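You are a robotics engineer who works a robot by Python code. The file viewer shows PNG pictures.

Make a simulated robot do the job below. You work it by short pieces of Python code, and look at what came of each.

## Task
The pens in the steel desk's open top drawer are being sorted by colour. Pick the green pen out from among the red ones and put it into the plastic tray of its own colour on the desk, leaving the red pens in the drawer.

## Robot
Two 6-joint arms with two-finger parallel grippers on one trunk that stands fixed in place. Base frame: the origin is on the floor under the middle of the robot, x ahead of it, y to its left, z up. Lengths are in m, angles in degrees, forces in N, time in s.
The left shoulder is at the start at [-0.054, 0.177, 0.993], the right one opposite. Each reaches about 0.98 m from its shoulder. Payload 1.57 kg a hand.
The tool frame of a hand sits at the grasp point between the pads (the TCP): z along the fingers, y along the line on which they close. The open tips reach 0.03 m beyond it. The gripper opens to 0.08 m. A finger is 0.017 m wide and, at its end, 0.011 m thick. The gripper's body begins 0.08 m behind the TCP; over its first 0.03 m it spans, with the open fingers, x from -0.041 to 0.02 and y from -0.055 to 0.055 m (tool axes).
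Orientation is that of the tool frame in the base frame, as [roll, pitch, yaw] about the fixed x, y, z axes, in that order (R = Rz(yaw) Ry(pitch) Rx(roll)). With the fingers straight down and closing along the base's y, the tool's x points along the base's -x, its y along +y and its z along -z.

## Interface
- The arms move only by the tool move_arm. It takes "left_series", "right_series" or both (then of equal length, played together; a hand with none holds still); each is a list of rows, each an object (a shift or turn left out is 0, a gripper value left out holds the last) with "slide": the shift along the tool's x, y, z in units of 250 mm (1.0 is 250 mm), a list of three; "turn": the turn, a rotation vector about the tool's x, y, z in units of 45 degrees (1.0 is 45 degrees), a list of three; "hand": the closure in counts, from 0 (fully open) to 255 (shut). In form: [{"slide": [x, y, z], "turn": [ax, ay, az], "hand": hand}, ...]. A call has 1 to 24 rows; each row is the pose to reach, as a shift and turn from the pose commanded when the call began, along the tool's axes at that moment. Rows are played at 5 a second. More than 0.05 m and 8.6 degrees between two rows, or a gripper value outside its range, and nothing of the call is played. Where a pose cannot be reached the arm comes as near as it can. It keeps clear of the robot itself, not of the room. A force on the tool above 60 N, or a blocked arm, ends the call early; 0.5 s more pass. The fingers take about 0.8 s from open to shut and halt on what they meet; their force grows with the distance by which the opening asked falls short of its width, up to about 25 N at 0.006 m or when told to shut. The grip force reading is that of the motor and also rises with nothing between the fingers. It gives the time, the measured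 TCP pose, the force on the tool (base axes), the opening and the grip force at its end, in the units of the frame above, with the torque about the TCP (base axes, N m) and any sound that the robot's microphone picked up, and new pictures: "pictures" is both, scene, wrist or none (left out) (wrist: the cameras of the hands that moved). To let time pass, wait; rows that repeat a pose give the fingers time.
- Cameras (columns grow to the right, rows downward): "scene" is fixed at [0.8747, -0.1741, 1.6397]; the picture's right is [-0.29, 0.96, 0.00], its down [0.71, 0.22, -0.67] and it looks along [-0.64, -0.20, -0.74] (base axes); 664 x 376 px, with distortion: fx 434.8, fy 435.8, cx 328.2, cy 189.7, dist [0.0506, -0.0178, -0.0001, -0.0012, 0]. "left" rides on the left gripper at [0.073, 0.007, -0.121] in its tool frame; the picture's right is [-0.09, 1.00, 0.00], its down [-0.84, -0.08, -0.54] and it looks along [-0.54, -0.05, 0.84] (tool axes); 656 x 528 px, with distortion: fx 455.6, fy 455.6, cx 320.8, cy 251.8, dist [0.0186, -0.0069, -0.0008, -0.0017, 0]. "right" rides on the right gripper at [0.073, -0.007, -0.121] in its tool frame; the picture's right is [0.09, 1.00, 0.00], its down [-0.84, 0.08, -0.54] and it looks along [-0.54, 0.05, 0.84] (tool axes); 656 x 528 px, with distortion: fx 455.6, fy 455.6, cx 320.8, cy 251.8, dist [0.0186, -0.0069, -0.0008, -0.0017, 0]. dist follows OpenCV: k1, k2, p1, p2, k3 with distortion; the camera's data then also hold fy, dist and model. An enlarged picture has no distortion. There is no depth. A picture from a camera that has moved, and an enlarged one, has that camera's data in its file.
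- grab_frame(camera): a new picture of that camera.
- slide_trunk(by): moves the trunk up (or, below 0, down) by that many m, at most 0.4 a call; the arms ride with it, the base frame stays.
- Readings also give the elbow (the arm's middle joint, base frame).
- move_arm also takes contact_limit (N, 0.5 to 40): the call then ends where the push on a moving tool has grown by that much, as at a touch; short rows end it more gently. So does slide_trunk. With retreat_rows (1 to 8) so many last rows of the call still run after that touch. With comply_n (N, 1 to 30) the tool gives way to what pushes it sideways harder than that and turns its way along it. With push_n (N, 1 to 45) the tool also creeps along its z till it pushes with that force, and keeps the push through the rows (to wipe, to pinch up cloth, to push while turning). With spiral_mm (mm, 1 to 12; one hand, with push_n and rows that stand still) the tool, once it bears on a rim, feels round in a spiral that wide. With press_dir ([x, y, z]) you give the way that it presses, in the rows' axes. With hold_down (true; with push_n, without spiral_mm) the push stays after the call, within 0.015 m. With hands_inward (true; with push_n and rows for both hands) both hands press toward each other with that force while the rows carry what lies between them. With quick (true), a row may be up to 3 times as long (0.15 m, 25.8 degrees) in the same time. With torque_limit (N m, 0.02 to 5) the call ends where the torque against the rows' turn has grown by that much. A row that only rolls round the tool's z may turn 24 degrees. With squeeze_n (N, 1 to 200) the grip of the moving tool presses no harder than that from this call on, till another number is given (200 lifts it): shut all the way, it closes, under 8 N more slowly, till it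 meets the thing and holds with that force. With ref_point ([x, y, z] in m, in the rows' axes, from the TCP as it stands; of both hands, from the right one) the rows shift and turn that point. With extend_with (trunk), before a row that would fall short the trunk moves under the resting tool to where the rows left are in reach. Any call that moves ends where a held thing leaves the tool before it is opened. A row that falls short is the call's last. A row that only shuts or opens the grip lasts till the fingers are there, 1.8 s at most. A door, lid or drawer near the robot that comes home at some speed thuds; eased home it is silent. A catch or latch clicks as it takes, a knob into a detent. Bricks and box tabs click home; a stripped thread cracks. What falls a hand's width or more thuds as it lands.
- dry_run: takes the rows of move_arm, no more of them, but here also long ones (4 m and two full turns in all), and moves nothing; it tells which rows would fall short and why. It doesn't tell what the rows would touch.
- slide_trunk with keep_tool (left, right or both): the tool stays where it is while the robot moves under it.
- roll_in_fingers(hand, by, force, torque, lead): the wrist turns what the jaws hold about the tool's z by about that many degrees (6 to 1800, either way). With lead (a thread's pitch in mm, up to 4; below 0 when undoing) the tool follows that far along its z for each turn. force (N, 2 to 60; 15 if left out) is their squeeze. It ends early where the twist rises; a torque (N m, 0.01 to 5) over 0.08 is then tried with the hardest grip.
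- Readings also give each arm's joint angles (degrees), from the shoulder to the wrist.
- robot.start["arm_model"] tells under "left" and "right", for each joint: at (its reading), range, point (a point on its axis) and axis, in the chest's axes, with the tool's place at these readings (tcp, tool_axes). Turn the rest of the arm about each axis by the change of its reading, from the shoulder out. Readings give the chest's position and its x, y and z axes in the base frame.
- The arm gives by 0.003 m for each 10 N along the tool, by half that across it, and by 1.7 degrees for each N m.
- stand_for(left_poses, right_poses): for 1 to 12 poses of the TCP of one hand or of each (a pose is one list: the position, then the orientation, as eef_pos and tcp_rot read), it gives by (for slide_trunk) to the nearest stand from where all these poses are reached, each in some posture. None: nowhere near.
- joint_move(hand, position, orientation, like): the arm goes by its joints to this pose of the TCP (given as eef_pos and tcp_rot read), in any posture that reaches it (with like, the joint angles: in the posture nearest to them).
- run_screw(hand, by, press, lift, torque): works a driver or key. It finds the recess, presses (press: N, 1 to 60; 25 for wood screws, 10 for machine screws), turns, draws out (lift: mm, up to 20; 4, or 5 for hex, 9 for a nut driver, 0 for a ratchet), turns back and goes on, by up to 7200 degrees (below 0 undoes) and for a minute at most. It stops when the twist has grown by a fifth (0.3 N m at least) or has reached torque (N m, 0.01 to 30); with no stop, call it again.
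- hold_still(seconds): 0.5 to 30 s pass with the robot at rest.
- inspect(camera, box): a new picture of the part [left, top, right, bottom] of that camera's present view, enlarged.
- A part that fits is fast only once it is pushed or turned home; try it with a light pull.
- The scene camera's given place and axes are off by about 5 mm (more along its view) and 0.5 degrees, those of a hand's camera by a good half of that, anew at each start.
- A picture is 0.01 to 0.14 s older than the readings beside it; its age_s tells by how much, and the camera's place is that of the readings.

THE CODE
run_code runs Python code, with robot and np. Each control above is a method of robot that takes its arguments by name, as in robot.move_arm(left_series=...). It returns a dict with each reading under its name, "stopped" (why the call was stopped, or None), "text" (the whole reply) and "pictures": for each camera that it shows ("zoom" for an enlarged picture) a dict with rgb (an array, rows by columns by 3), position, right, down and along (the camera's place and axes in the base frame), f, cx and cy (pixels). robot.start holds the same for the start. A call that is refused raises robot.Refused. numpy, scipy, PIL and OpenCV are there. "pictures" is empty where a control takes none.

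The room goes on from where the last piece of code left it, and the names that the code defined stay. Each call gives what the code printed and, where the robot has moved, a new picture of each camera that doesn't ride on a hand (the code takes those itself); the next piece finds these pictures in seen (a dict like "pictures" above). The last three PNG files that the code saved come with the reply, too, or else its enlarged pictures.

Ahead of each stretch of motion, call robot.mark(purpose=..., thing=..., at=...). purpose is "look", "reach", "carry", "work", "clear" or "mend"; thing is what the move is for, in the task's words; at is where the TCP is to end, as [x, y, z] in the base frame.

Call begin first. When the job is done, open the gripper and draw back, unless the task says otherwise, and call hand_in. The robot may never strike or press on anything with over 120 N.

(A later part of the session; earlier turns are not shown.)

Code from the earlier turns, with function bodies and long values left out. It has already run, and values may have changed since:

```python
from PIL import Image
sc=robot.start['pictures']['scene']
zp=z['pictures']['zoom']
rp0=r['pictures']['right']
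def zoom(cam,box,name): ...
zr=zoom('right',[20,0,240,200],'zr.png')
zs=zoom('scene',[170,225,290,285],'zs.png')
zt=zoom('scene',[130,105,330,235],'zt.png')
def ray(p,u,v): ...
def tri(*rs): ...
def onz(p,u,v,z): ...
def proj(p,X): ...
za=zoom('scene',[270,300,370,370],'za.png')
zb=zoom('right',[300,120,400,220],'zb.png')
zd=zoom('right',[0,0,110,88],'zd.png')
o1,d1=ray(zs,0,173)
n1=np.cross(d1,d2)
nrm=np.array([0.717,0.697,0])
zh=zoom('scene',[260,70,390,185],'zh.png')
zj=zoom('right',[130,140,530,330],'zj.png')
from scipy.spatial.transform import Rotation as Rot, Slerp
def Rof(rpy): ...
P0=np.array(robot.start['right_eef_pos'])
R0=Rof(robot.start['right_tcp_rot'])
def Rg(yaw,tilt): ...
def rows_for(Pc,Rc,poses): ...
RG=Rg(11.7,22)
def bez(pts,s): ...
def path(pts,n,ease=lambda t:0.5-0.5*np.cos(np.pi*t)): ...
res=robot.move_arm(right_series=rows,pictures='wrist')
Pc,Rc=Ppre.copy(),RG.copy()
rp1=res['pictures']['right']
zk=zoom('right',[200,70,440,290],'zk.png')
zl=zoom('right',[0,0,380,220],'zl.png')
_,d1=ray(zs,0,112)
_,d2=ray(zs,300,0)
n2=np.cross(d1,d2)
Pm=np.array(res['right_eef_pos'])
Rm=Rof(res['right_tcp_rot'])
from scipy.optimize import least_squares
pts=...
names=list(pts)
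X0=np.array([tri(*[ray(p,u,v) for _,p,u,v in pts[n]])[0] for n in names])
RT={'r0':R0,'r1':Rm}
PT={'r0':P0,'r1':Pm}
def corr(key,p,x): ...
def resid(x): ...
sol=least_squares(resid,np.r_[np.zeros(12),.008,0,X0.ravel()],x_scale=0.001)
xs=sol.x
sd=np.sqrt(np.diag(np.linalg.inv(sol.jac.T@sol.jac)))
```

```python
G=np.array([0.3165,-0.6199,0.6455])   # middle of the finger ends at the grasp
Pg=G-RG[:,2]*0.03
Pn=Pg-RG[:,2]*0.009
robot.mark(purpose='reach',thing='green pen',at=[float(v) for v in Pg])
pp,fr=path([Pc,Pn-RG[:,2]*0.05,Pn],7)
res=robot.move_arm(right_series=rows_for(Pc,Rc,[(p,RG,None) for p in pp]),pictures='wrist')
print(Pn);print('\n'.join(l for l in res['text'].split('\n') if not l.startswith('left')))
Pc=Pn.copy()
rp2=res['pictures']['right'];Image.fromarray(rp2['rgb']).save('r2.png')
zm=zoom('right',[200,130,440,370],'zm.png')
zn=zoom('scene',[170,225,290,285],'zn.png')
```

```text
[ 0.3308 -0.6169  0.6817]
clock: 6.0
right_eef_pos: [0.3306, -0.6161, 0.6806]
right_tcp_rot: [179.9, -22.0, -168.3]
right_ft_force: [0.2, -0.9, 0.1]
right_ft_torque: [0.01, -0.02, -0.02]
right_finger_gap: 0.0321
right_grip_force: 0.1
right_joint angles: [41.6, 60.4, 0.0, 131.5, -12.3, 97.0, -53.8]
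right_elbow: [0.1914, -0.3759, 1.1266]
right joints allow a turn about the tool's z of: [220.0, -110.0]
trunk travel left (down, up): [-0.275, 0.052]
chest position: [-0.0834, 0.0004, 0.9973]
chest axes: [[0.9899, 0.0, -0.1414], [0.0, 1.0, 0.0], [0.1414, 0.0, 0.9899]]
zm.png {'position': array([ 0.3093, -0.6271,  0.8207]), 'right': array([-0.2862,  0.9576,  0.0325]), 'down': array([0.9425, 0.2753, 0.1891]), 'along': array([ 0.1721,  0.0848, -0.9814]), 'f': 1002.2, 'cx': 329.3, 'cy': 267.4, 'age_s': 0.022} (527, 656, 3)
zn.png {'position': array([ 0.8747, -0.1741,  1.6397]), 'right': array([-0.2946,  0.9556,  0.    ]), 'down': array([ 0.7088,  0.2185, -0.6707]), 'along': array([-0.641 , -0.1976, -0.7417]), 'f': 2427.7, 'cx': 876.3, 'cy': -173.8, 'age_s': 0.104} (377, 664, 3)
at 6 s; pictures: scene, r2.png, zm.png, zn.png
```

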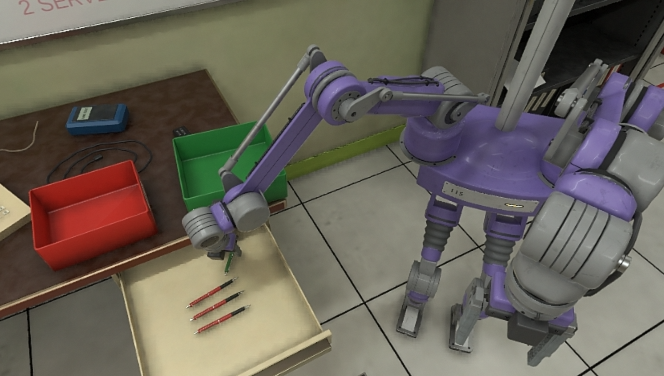

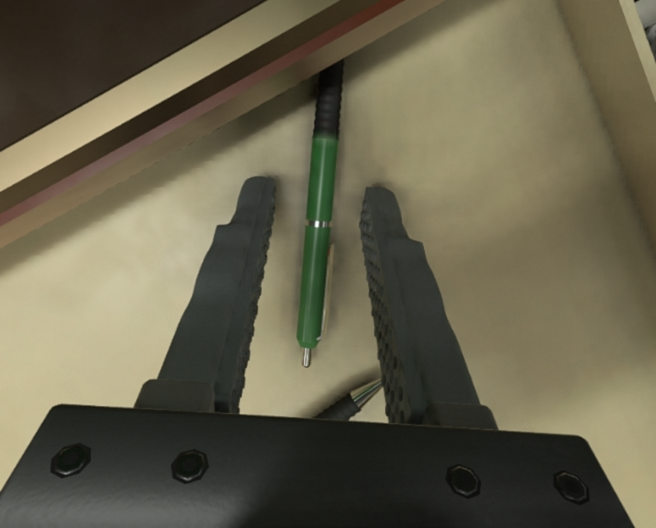

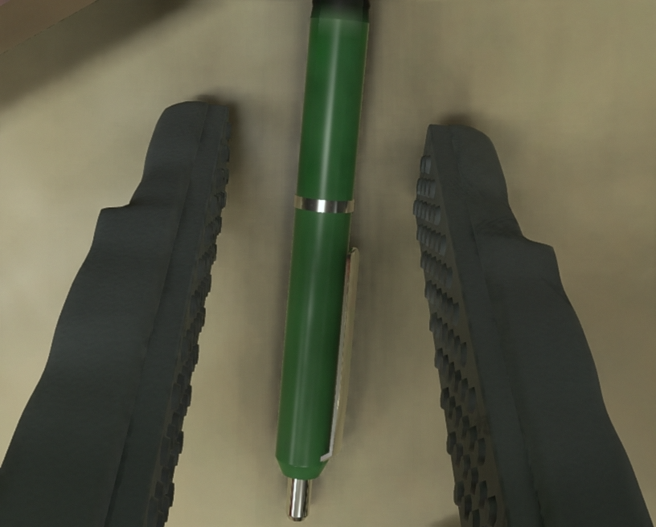

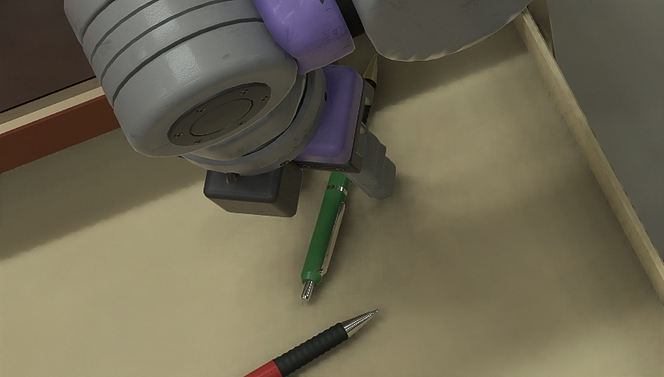

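```python
RT['r2']=Rof(res['right_tcp_rot']);PT['r2']=np.array(res['right_eef_pos'])
pts['gclick'].append(('r2',zm,297,519));pts['gring'].append(('r2',zm,324.5,205))
sol=least_squares(resid,xs,x_scale=0.001)
xs=sol.x;sd=np.sqrt(np.diag(np.linalg.inv(sol.jac.T@sol.jac)))
print(sol.cost,len(sol.fun),xs[:3],np.degrees(xs[3:6]),xs[6:9],np.degrees(xs[9:12]),xs[12:14])
for n,Xi,s in list(zip(names,xs[14:].reshape(-1,3),sd[14:].reshape(-1,3)))[:9]: print(n,Xi,s)
for zz in (.643,.646,.649,.652):
    print(zz,np.linalg.norm(onz(corr('r1',zk,xs),288,442,zz)-onz(corr('r1',zk,xs),308,187,zz)),np.linalg.norm(onz(corr('r2',zm,xs),297,519,zz)-onz(corr('r2',zm,xs),324.5,205,zz)))
for T in [(-.008,.016,.03),(.008,.016,.03),(-.008,.027,.03)]:
    X=PT['r2']+RT['r2']@np.array(T);print(X,proj(corr('s',zn,xs),X))
```

```text
10.172686038185713 92 [-0.0012 -0.0043 -0.0039] [ 0.1995 -0.0695  0.1403] [ 0.0027 -0.0002 -0.0019] [-0.0317  0.0941 -0.0923] [ 0.008  -0.0004]
gclick [ 0.3853 -0.605   0.6488] [0.001  0.0006 0.002 ]
gring [ 0.3276 -0.6169  0.6488] [0.0009 0.0006 0.0023]
r1tip [ 0.3803 -0.5701  0.6468] [0.001  0.0007 0.0021]
r1click [ 0.4952 -0.6545  0.6469] [0.0012 0.0011 0.0024]
r2tip [ 0.4116 -0.54    0.6454] [0.0012 0.0009 0.0023]
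r2click [ 0.5216 -0.6297  0.6465] [0.0012 0.0011 0.0024]
r3tip [ 0.4423 -0.5084  0.645 ] [0.0012 0.0009 0.0023]
r3click [ 0.5475 -0.6035  0.6474] [0.0013 0.0011 0.0023]
r2ring [ 0.4768 -0.5921  0.648 ] [0.0012 0.0007 0.002 ]
0.643 0.06046944348556813 0.06100870487482617
0.646 0.05977270390714242 0.059994527077176445
0.649 0.059075964328716625 0.0589803492795268
0.652 0.05837922475029097 0.05796617148187715
[ 0.3236 -0.6012  0.6498] [370.3705 191.4824]
[ 0.3091 -0.6042  0.6558] [375.7312 158.7874]
[ 0.3214 -0.5904  0.6498] [392.8393 193.3876]
at 6 s; pictures: none, as the robot has not moved
```

```python
def show(res): print('\n'.join(l for l in res['text'].split('\n') if not l.startswith(('left','chest','trunk'))))
Pg=Pc+np.array([-0.0015,-0.0008,-0.006])
robot.mark(purpose='reach',thing='green pen',at=[float(v) for v in Pg])
res=robot.move_arm(right_series=rows_for(Pc,Rc,[(Pc+(Pg-Pc)*f,RG,None) for f in (.6,1)]),contact_limit=3)
show(res)
if res['stopped'] is None:
    Pc=Pg.copy()
    res=robot.move_arm(right_series=[{'hand':255}],squeeze_n=14,pictures='wrist')
    show(res)
zo=zoom('right',[200,130,440,370],'zo.png')
zq=zoom('scene',[170,225,290,285],'zq.png')
```

```text
clock: 7.1
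right_eef_pos: [0.3285, -0.6168, 0.6795]
right_tcp_rot: [179.9, -22.0, -168.3]
right_ft_force: [-0.5, -0.1, -0.1]
right_ft_torque: [-0.02, -0.01, 0.04]
right_finger_gap: 0.0321
right_grip_force: 0.1
right_joint angles: [41.7, 60.7, 0.0, 131.8, -12.3, 97.0, -53.9]
right_elbow: [0.191, -0.3741, 1.1269]
right joints allow a turn about the tool's z of: [220.0, -110.0]
stopped in row 2 (right hand): the force on the tool changed by as much as was asked; the commanded pose now lies on the row's line, as far along as the tool got
zo.png {'position': array([ 0.3082, -0.6281,  0.8168]), 'right': array([-0.2866,  0.9575,  0.0341]), 'down': array([0.9424, 0.2753, 0.1901]), 'along': array([ 0.1726,  0.0867, -0.9812]), 'f': 1002.2, 'cx': 329.3, 'cy': 267.4, 'age_s': 0.039} (527, 656, 3)
zq.png {'position': array([ 0.8747, -0.1741,  1.6397]), 'right': array([-0.2946,  0.9556,  0.    ]), 'down': array([ 0.7088,  0.2185, -0.6707]), 'along': array([-0.641 , -0.1976, -0.7417]), 'f': 2427.7, 'cx': 876.3, 'cy': -173.8, 'age_s': 0.087} (377, 664, 3)
at 7 s; pictures: scene, zo.png, zq.png
```

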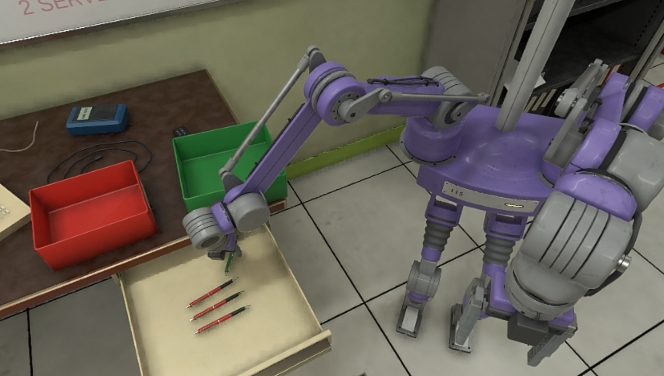

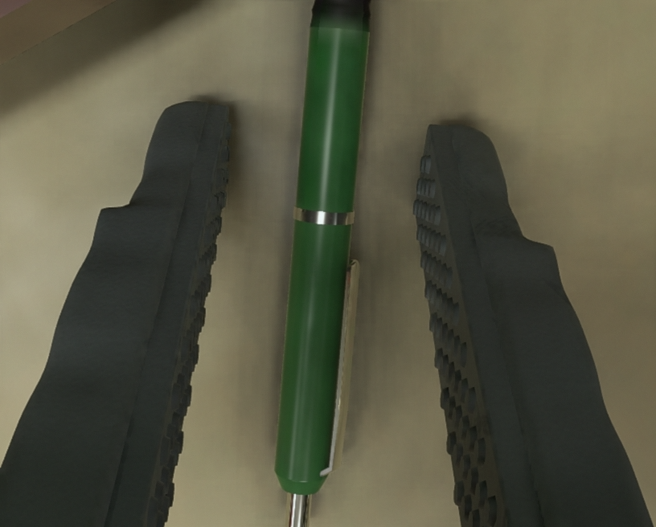

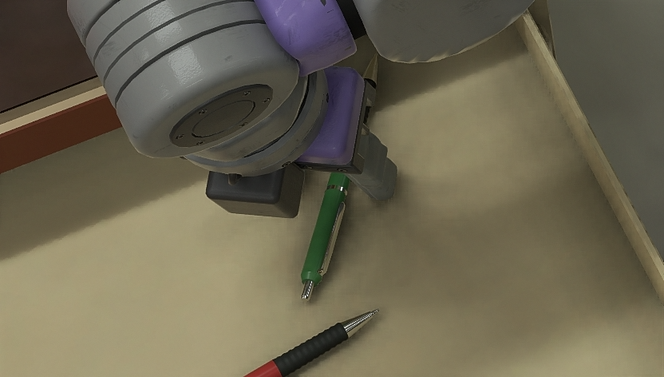

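```python
g=robot.grab_frame(camera='right');print(g['text']);rp3=g['pictures']['right'];print(rp1['position'],rp2['position'],rp3['position'])
zu=zoom('right',[170,100,470,400],'zu.png')
zv=zoom('scene',[205,235,265,270],'zv.png')
print(zn['position'])
a=Image.fromarray(zs['rgb']).crop((290,130,440,250)).resize((450,360),Image.BICUBIC)
b=Image.fromarray(zn['rgb']).crop((290,130,440,250)).resize((450,360),Image.BICUBIC)
c=Image.fromarray(zq['rgb']).crop((290,130,440,250)).resize((450,360),Image.BICUBIC)
Image.fromarray(np.clip(np.hstack([a,b,c]).astype(float)*1.7,0,255).astype('uint8')).save('cmp.png')
```

```text
taken
[ 0.3387 -0.618   0.9006] [ 0.3093 -0.6271  0.8207] [ 0.3082 -0.6281  0.8168]
zu.png {'position': array([ 0.3082, -0.6281,  0.8168]), 'right': array([-0.2866,  0.9575,  0.0341]), 'down': array([0.9424, 0.2753, 0.1901]), 'along': array([ 0.1726,  0.0867, -0.9812]), 'f': 802.5, 'cx': 328.9, 'cy': 266.6, 'age_s': 0.039} (527, 656, 3)
zv.png {'position': array([ 0.8747, -0.1741,  1.6397]), 'right': array([-0.2946,  0.9556,  0.    ]), 'down': array([ 0.7088,  0.2185, -0.6707]), 'along': array([-0.641 , -0.1976, -0.7417]), 'f': 4700.3, 'cx': 1334.5, 'cy': -486.5, 'age_s': 0.087} (377, 664, 3)
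[ 0.8747 -0.1741  1.6397]
at 7 s; pictures: zu.png, zv.png, cmp.png
```

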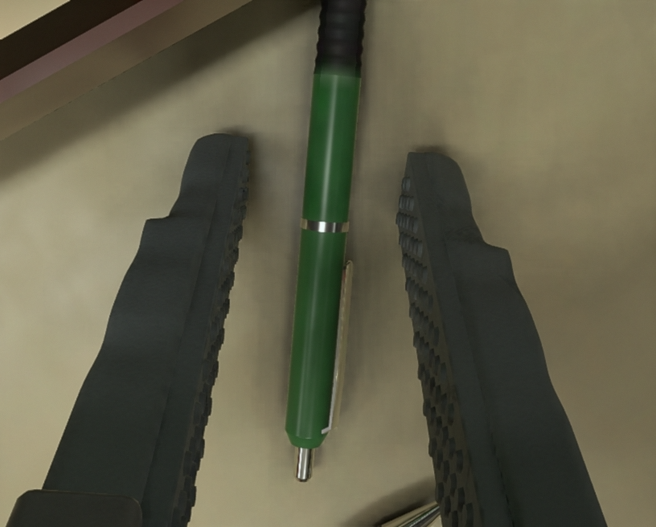

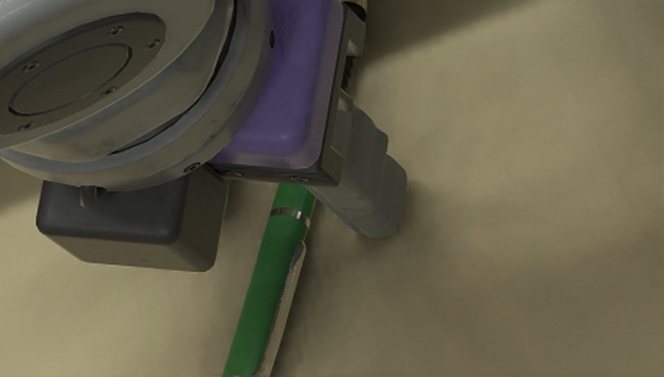

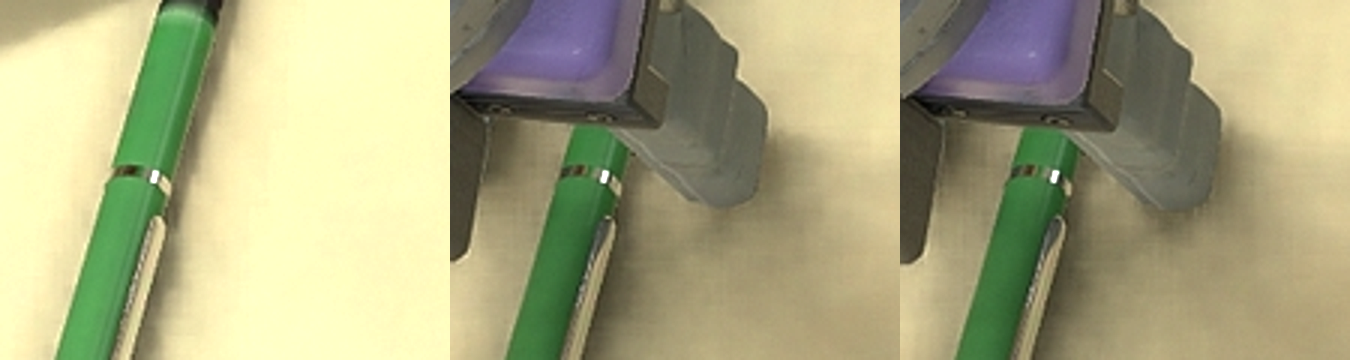

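```python
res=robot.move_arm(right_series=[{'hand':255}],squeeze_n=14,pictures='wrist')
show(res);print(res['pictures']['right']['position'])
zo=zoom('right',[170,100,470,400],'zo.png')
zq=zoom('scene',[170,225,290,285],'zq.png')
```

```text
clock: 8.6
right_eef_pos: [0.3285, -0.6169, 0.6795]
right_tcp_rot: [-180.0, -22.0, -168.3]
right_ft_force: [0.1, 0.7, -0.5]
right_mean force: [0.17, -0.06, 0.24]
right_ft_torque: [-0.01, -0.04, -0.02]
right_finger_gap: 0.009
right_grip_force: 13.7
right_joint angles: [41.7, 60.7, 0.0, 131.9, -12.3, 97.0, -53.9]
right_elbow: [0.191, -0.3741, 1.1269]
right joints allow a turn about the tool's z of: [220.0, -110.0]
[ 0.3081 -0.6281  0.8168]
zo.png {'position': array([ 0.3081, -0.6281,  0.8168]), 'right': array([-0.2865,  0.9575,  0.0337]), 'down': array([0.9424, 0.2753, 0.1901]), 'along': array([ 0.1728,  0.0863, -0.9812]), 'f': 802.5, 'cx': 328.9, 'cy': 266.6, 'age_s': 0.017} (527, 656, 3)
zq.png {'position': array([ 0.8747, -0.1741,  1.6397]), 'right': array([-0.2946,  0.9556,  0.    ]), 'down': array([ 0.7088,  0.2185, -0.6707]), 'along': array([-0.641 , -0.1976, -0.7417]), 'f': 2427.7, 'cx': 876.3, 'cy': -173.8, 'age_s': 0.099} (377, 664, 3)
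at 9 s; pictures: scene, zo.png, zq.png
```

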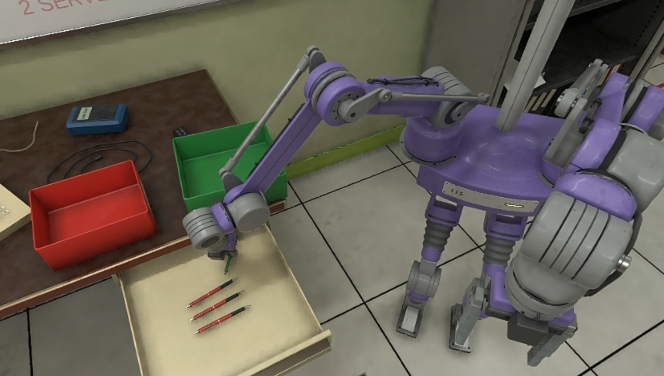

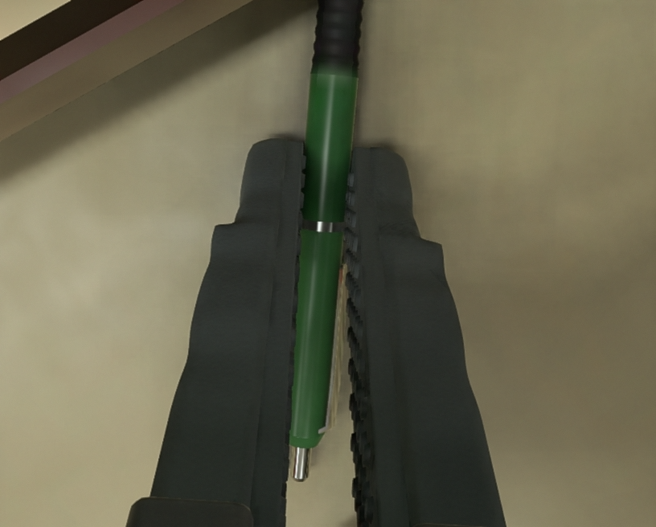

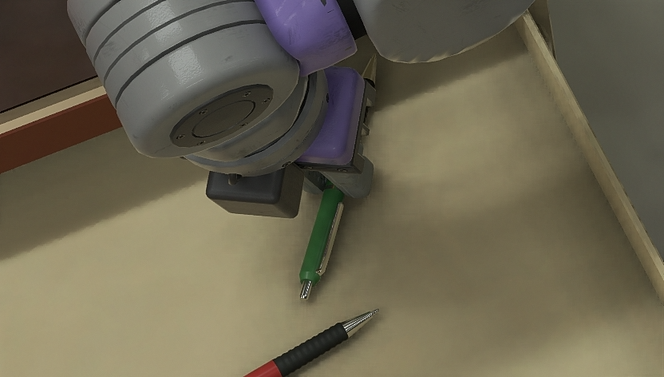

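```python
from scipy.interpolate import CubicSpline
Pc=np.array([0.3293,-0.6172,0.6792]);Rc=RG.copy()
up=np.array([0,0,1.])
Pt=np.array([0.160,-0.675,0.815])
W=[Pc,Pc+nrm*.003+up*.014,Pc+nrm*.024+up*.028,Pc+nrm*.052+up*.042,Pc+nrm*.066+up*.08,Pc+nrm*.064+up*.15,Pc+nrm*.035+up*.215,
   np.array([.29,-.625,.925]),np.array([.21,-.658,.912]),np.array([.168,-.672,.865]),Pt]
W=np.array(W);s=np.r_[0,np.cumsum(np.linalg.norm(np.diff(W,axis=0),axis=1))]
cs=CubicSpline(s,W,bc_type='natural')
st=np.array([4,8,12,15,18,21,25,29,33,36,38,38,38,38,38,38,36,33,29,25,20,15,10,5.]);ss=np.cumsum(st)/st.sum()*s[-1]
pp=cs(ss)
tipoff=np.array([.2464,-.634,.653])-Pc
for p in pp: print(p,'tip n %.3f z %.3f'%((p+tipoff)@nrm,(p+tipoff)[2]))
rows=rows_for(Pc,Rc,[(p,RG,None) for p in pp])
print(robot.dry_run(right_series=rows)['text'])
```

```text
[ 0.3296 -0.6169  0.6829] tip n -0.265 z 0.657
[ 0.3305 -0.616   0.6899] tip n -0.264 z 0.664
[ 0.3344 -0.6123  0.6983] tip n -0.258 z 0.672
[ 0.3429 -0.604   0.7052] tip n -0.246 z 0.679
[ 0.3544 -0.5928  0.7113] tip n -0.230 z 0.685
[ 0.3657 -0.5818  0.7201] tip n -0.214 z 0.694
[ 0.3736 -0.5742  0.7384] tip n -0.204 z 0.712
[ 0.3771 -0.5707  0.7651] tip n -0.199 z 0.739
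[ 0.3778 -0.5696  0.7946] tip n -0.197 z 0.768
[ 0.3756 -0.5721  0.826 ] tip n -0.201 z 0.800
[ 0.37   -0.5793  0.8594] tip n -0.210 z 0.833
[ 0.3581 -0.5902  0.889 ] tip n -0.226 z 0.863
[ 0.3363 -0.6033  0.9099] tip n -0.251 z 0.884
[ 0.307  -0.6174  0.9217] tip n -0.281 z 0.895
[ 0.275  -0.6316  0.9265] tip n -0.314 z 0.900
[ 0.2435 -0.645   0.9244] tip n -0.346 z 0.898
[ 0.2152 -0.6561  0.9148] tip n -0.374 z 0.889
[ 0.1917 -0.6644  0.8985] tip n -0.397 z 0.872
[ 0.1751 -0.6697  0.8789] tip n -0.412 z 0.853
[ 0.1659 -0.6727  0.8591] tip n -0.421 z 0.833
[ 0.1622 -0.674   0.8419] tip n -0.425 z 0.816
[ 0.1608 -0.6746  0.8285] tip n -0.426 z 0.802
[ 0.1602 -0.6749  0.8195] tip n -0.427 z 0.793
[ 0.16  -0.675  0.815] tip n -0.427 z 0.789
every row is in reach
at 9 s; pictures: scene
```

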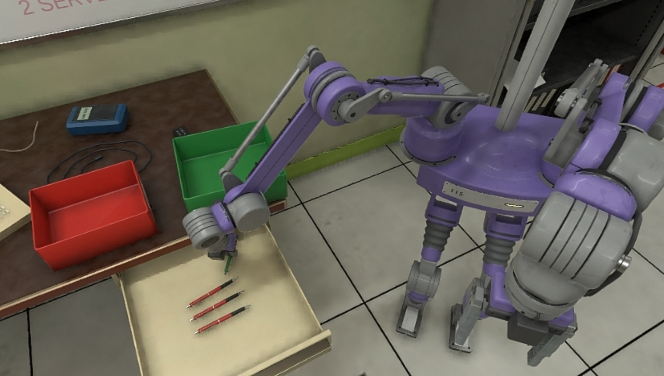

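```python
robot.mark(purpose='carry',thing='green pen to the green plastic tray',at=[0.160,-0.675,0.785])
res=robot.move_arm(right_series=rows,pictures='wrist')
show(res)
if res['stopped'] is None: Pc=Pt.copy()
rp4=res['pictures']['right'];Image.fromarray(rp4['rgb']).save('r4.png');print(rp4['position'])
zw=zoom('scene',[130,105,330,235],'zw.png')
```

```text
clock: 13.8
right_eef_pos: [0.1605, -0.6739, 0.8138]
right_tcp_rot: [-180.0, -22.0, -168.3]
right_ft_force: [0.0, -0.3, 0.3]
right_ft_torque: [0.01, -0.02, -0.01]
right_finger_gap: 0.009
right_grip_force: 14.4
right_joint angles: [59.0, 38.8, 0.0, 129.4, -13.8, 93.0, -70.8]
right_elbow: [0.0903, -0.3614, 1.2435]
right joints allow a turn about the tool's z of: [240.0, -100.0]
[ 0.1405 -0.6854  0.9536]
zw.png {'position': array([ 0.8747, -0.1741,  1.6397]), 'right': array([-0.2946,  0.9556,  0.    ]), 'down': array([ 0.7088,  0.2185, -0.6707]), 'along': array([-0.641 , -0.1976, -0.7417]), 'f': 1265.0, 'cx': 614.3, 'cy': 245.2, 'age_s': 0.062} (377, 664, 3)
at 14 s; pictures: scene, r4.png, zw.png
```

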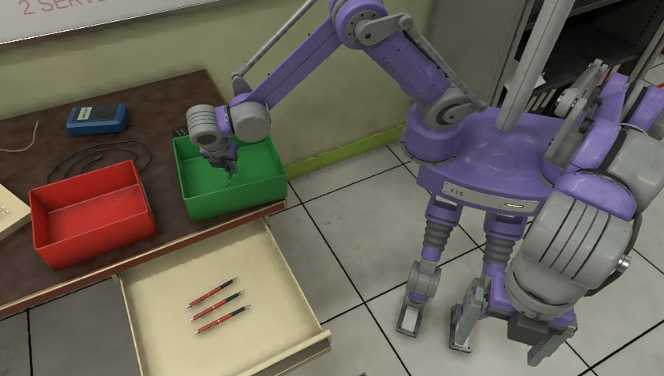

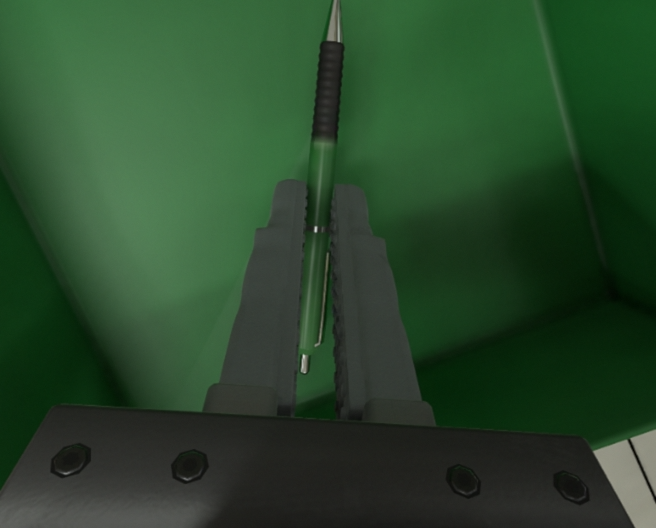

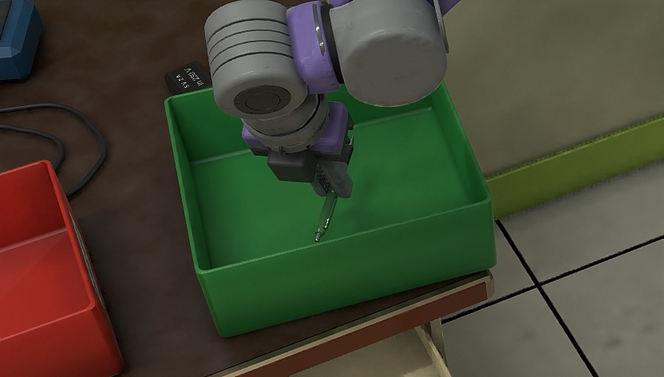

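```python
dz=[.005,.010,.015,.020,.024,.027,.030,.033,.036,.039,.042,.045]
res=robot.move_arm(right_series=rows_for(Pc,Rc,[(Pc-up*d,RG,None) for d in dz]),contact_limit=3,pictures='wrist')
show(res)
rp5=res['pictures']['right'];Image.fromarray(rp5['rgb']).save('r5.png');print(rp5['position'])
zw=zoom('scene',[170,135,290,205],'zw.png')
```

```text
clock: 16.9
right_eef_pos: [0.1598, -0.6735, 0.7725]
right_tcp_rot: [-180.0, -22.0, -168.3]
right_ft_force: [-0.1, 0.0, 0.8]
right_ft_torque: [-0.04, 0.02, 0.04]
right_finger_gap: 0.009
right_grip_force: 14.2
right_joint angles: [58.6, 43.8, 0.0, 134.5, -13.8, 93.2, -70.3]
right_elbow: [0.104, -0.3791, 1.2209]
right joints allow a turn about the tool's z of: [240.0, -100.0]
stopped in row 12 (right hand): the force on the tool changed by as much as was asked; the commanded pose now lies on the row's line, as far along as the tool got
[ 0.1399 -0.6856  0.9115]
zw.png {'position': array([ 0.8747, -0.1741,  1.6397]), 'right': array([-0.2946,  0.9556,  0.    ]), 'down': array([ 0.7088,  0.2185, -0.6707]), 'along': array([-0.641 , -0.1976, -0.7417]), 'f': 2347.5, 'cx': 858.6, 'cy': 294.2, 'age_s': 0.076} (377, 664, 3)
at 17 s; pictures: scene, r5.png, zw.png
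```

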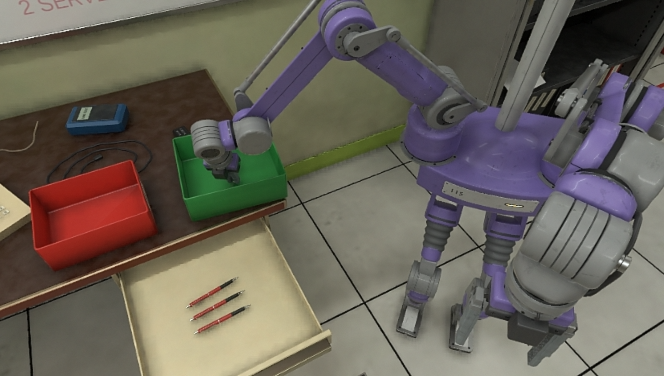

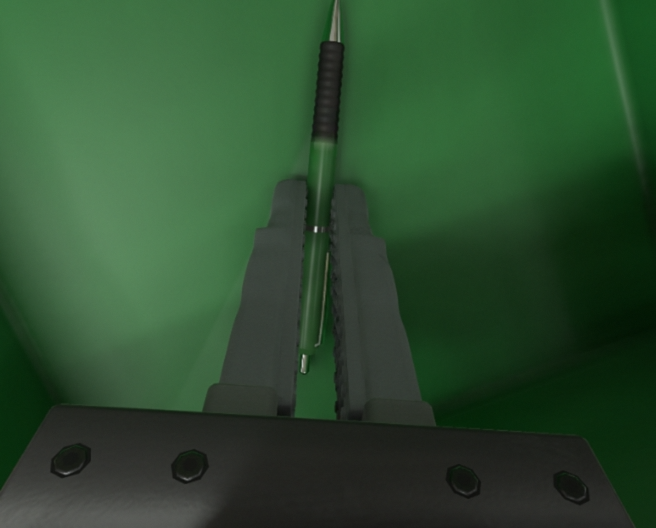

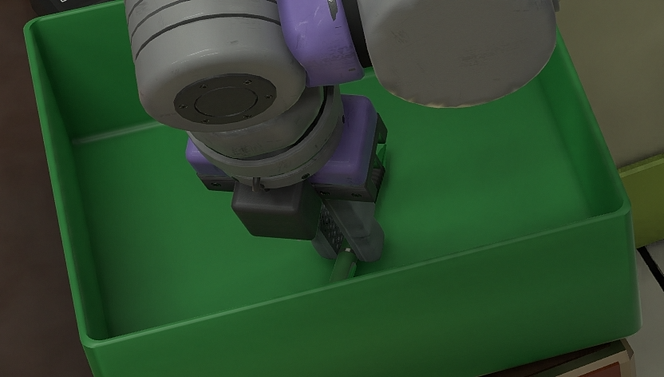

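```python
o4,d1=ray(rp4,533,0);_,d2=ray(rp4,600,270);n4=np.cross(d1,d2)
for uv in [(603,0),(636,160)]:
    o,d=ray(rp5,*uv);t=((o4-o)@n4)/(d@n4);print('floor edge',o+t*d)
print('lowest finger corner',np.array(res['right_eef_pos'])+RG@[-.008,0,.03])
for zz in (.735,.742,.75): print(zz,onz(rp4,615,297,zz),onz(zt,494,266,zz-.003))
```

```text
floor edge [ 0.0587 -0.6039  0.7452]
floor edge [ 0.103  -0.5664  0.739 ]
lowest finger corner [ 0.1561 -0.6743  0.7417]
0.735 [ 0.1596 -0.5163  0.735 ] [ 0.1496 -0.5176  0.732 ]
0.742 [ 0.159  -0.5217  0.742 ] [ 0.1552 -0.515   0.739 ]
0.75 [ 0.1583 -0.5279  0.75  ] [ 0.1616 -0.512   0.747 ]
at 17 s; pictures: none, as the robot has not moved
```

```python
Pc=np.array([0.160,-0.675,0.7728]);Pe=np.array([0.195,-0.645,1.0])
robot.mark(purpose='clear',thing='green pen',at=[float(v) for v in Pe])
pp,fr=path([Pc,Pc+up*.14,Pe],10)
rows=[{'hand':150}]+rows_for(Pc,Rc,[(p,RG,150*max(0,1-max(0,f-.05)*2)) for p,f in zip(pp,fr)])
res=robot.move_arm(right_series=rows,pictures='wrist')
show(res)
rp6=res['pictures']['right'];Image.fromarray(rp6['rgb']).save('r6.png')
zx=zoom('scene',[130,105,330,235],'zx.png')
zy=zoom('scene',[150,210,330,350],'zy.png')
```

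```text
clock: 19.9
right_eef_pos: [0.1931, -0.6455, 1.0005]
right_tcp_rot: [180.0, -22.0, -168.3]
right_ft_force: [0.6, 0.0, 0.0]
right_ft_torque: [0.02, 0.02, 0.03]
right_finger_gap: 0.0798
right_grip_force: 0.2
right_joint angles: [56.9, 22.3, 0.0, 101.2, -13.5, 93.6, -68.7]
right_elbow: [0.0637, -0.2845, 1.2997]
right joints allow a turn about the tool's z of: [240.0, -100.0]
zx.png {'position': array([ 0.8747, -0.1741,  1.6397]), 'right': array([-0.2946,  0.9556,  0.    ]), 'down': array([ 0.7088,  0.2185, -0.6707]), 'along': array([-0.641 , -0.1976, -0.7417]), 'f': 1265.0, 'cx': 614.3, 'cy': 245.2, 'age_s': 0.067} (377, 664, 3)
zy.png {'position': array([ 0.8747, -0.1741,  1.6397]), 'right': array([-0.2946,  0.9556,  0.    ]), 'down': array([ 0.7088,  0.2185, -0.6707]), 'along': array([-0.641 , -0.1976, -0.7417]), 'f': 1179.8, 'cx': 568.9, 'cy': -54.5, 'age_s': 0.067} (377, 664, 3)
at 20 s; pictures: scene, r6.png, zx.png, zy.png
```

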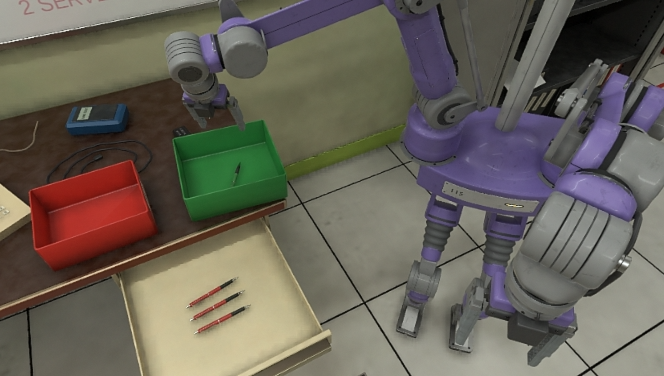

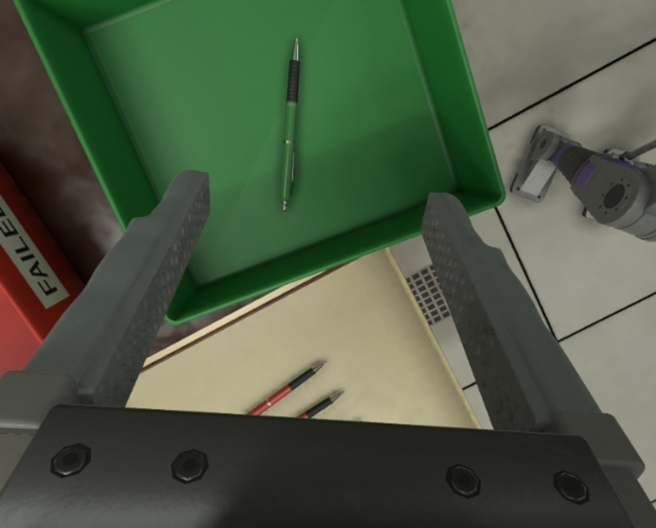

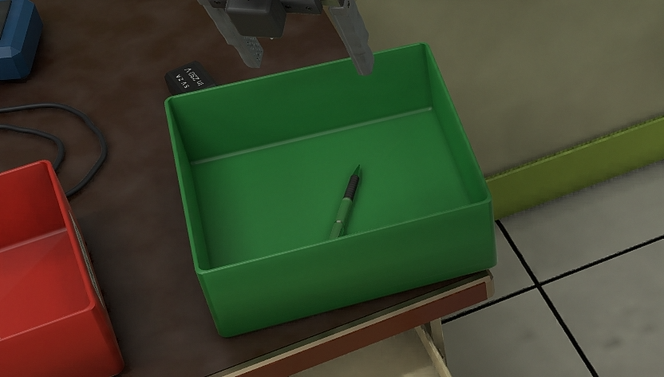

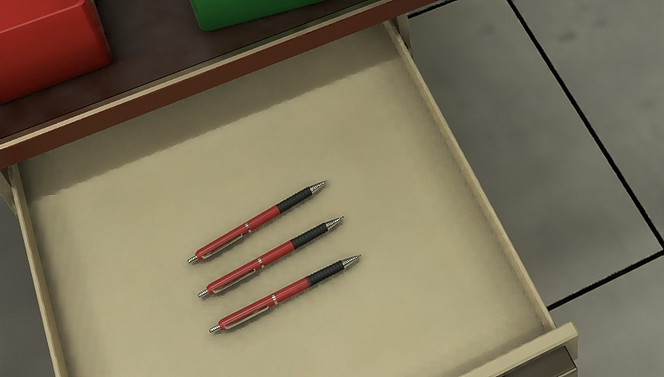

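Request:
hand_in()

```text
Handed in.
```

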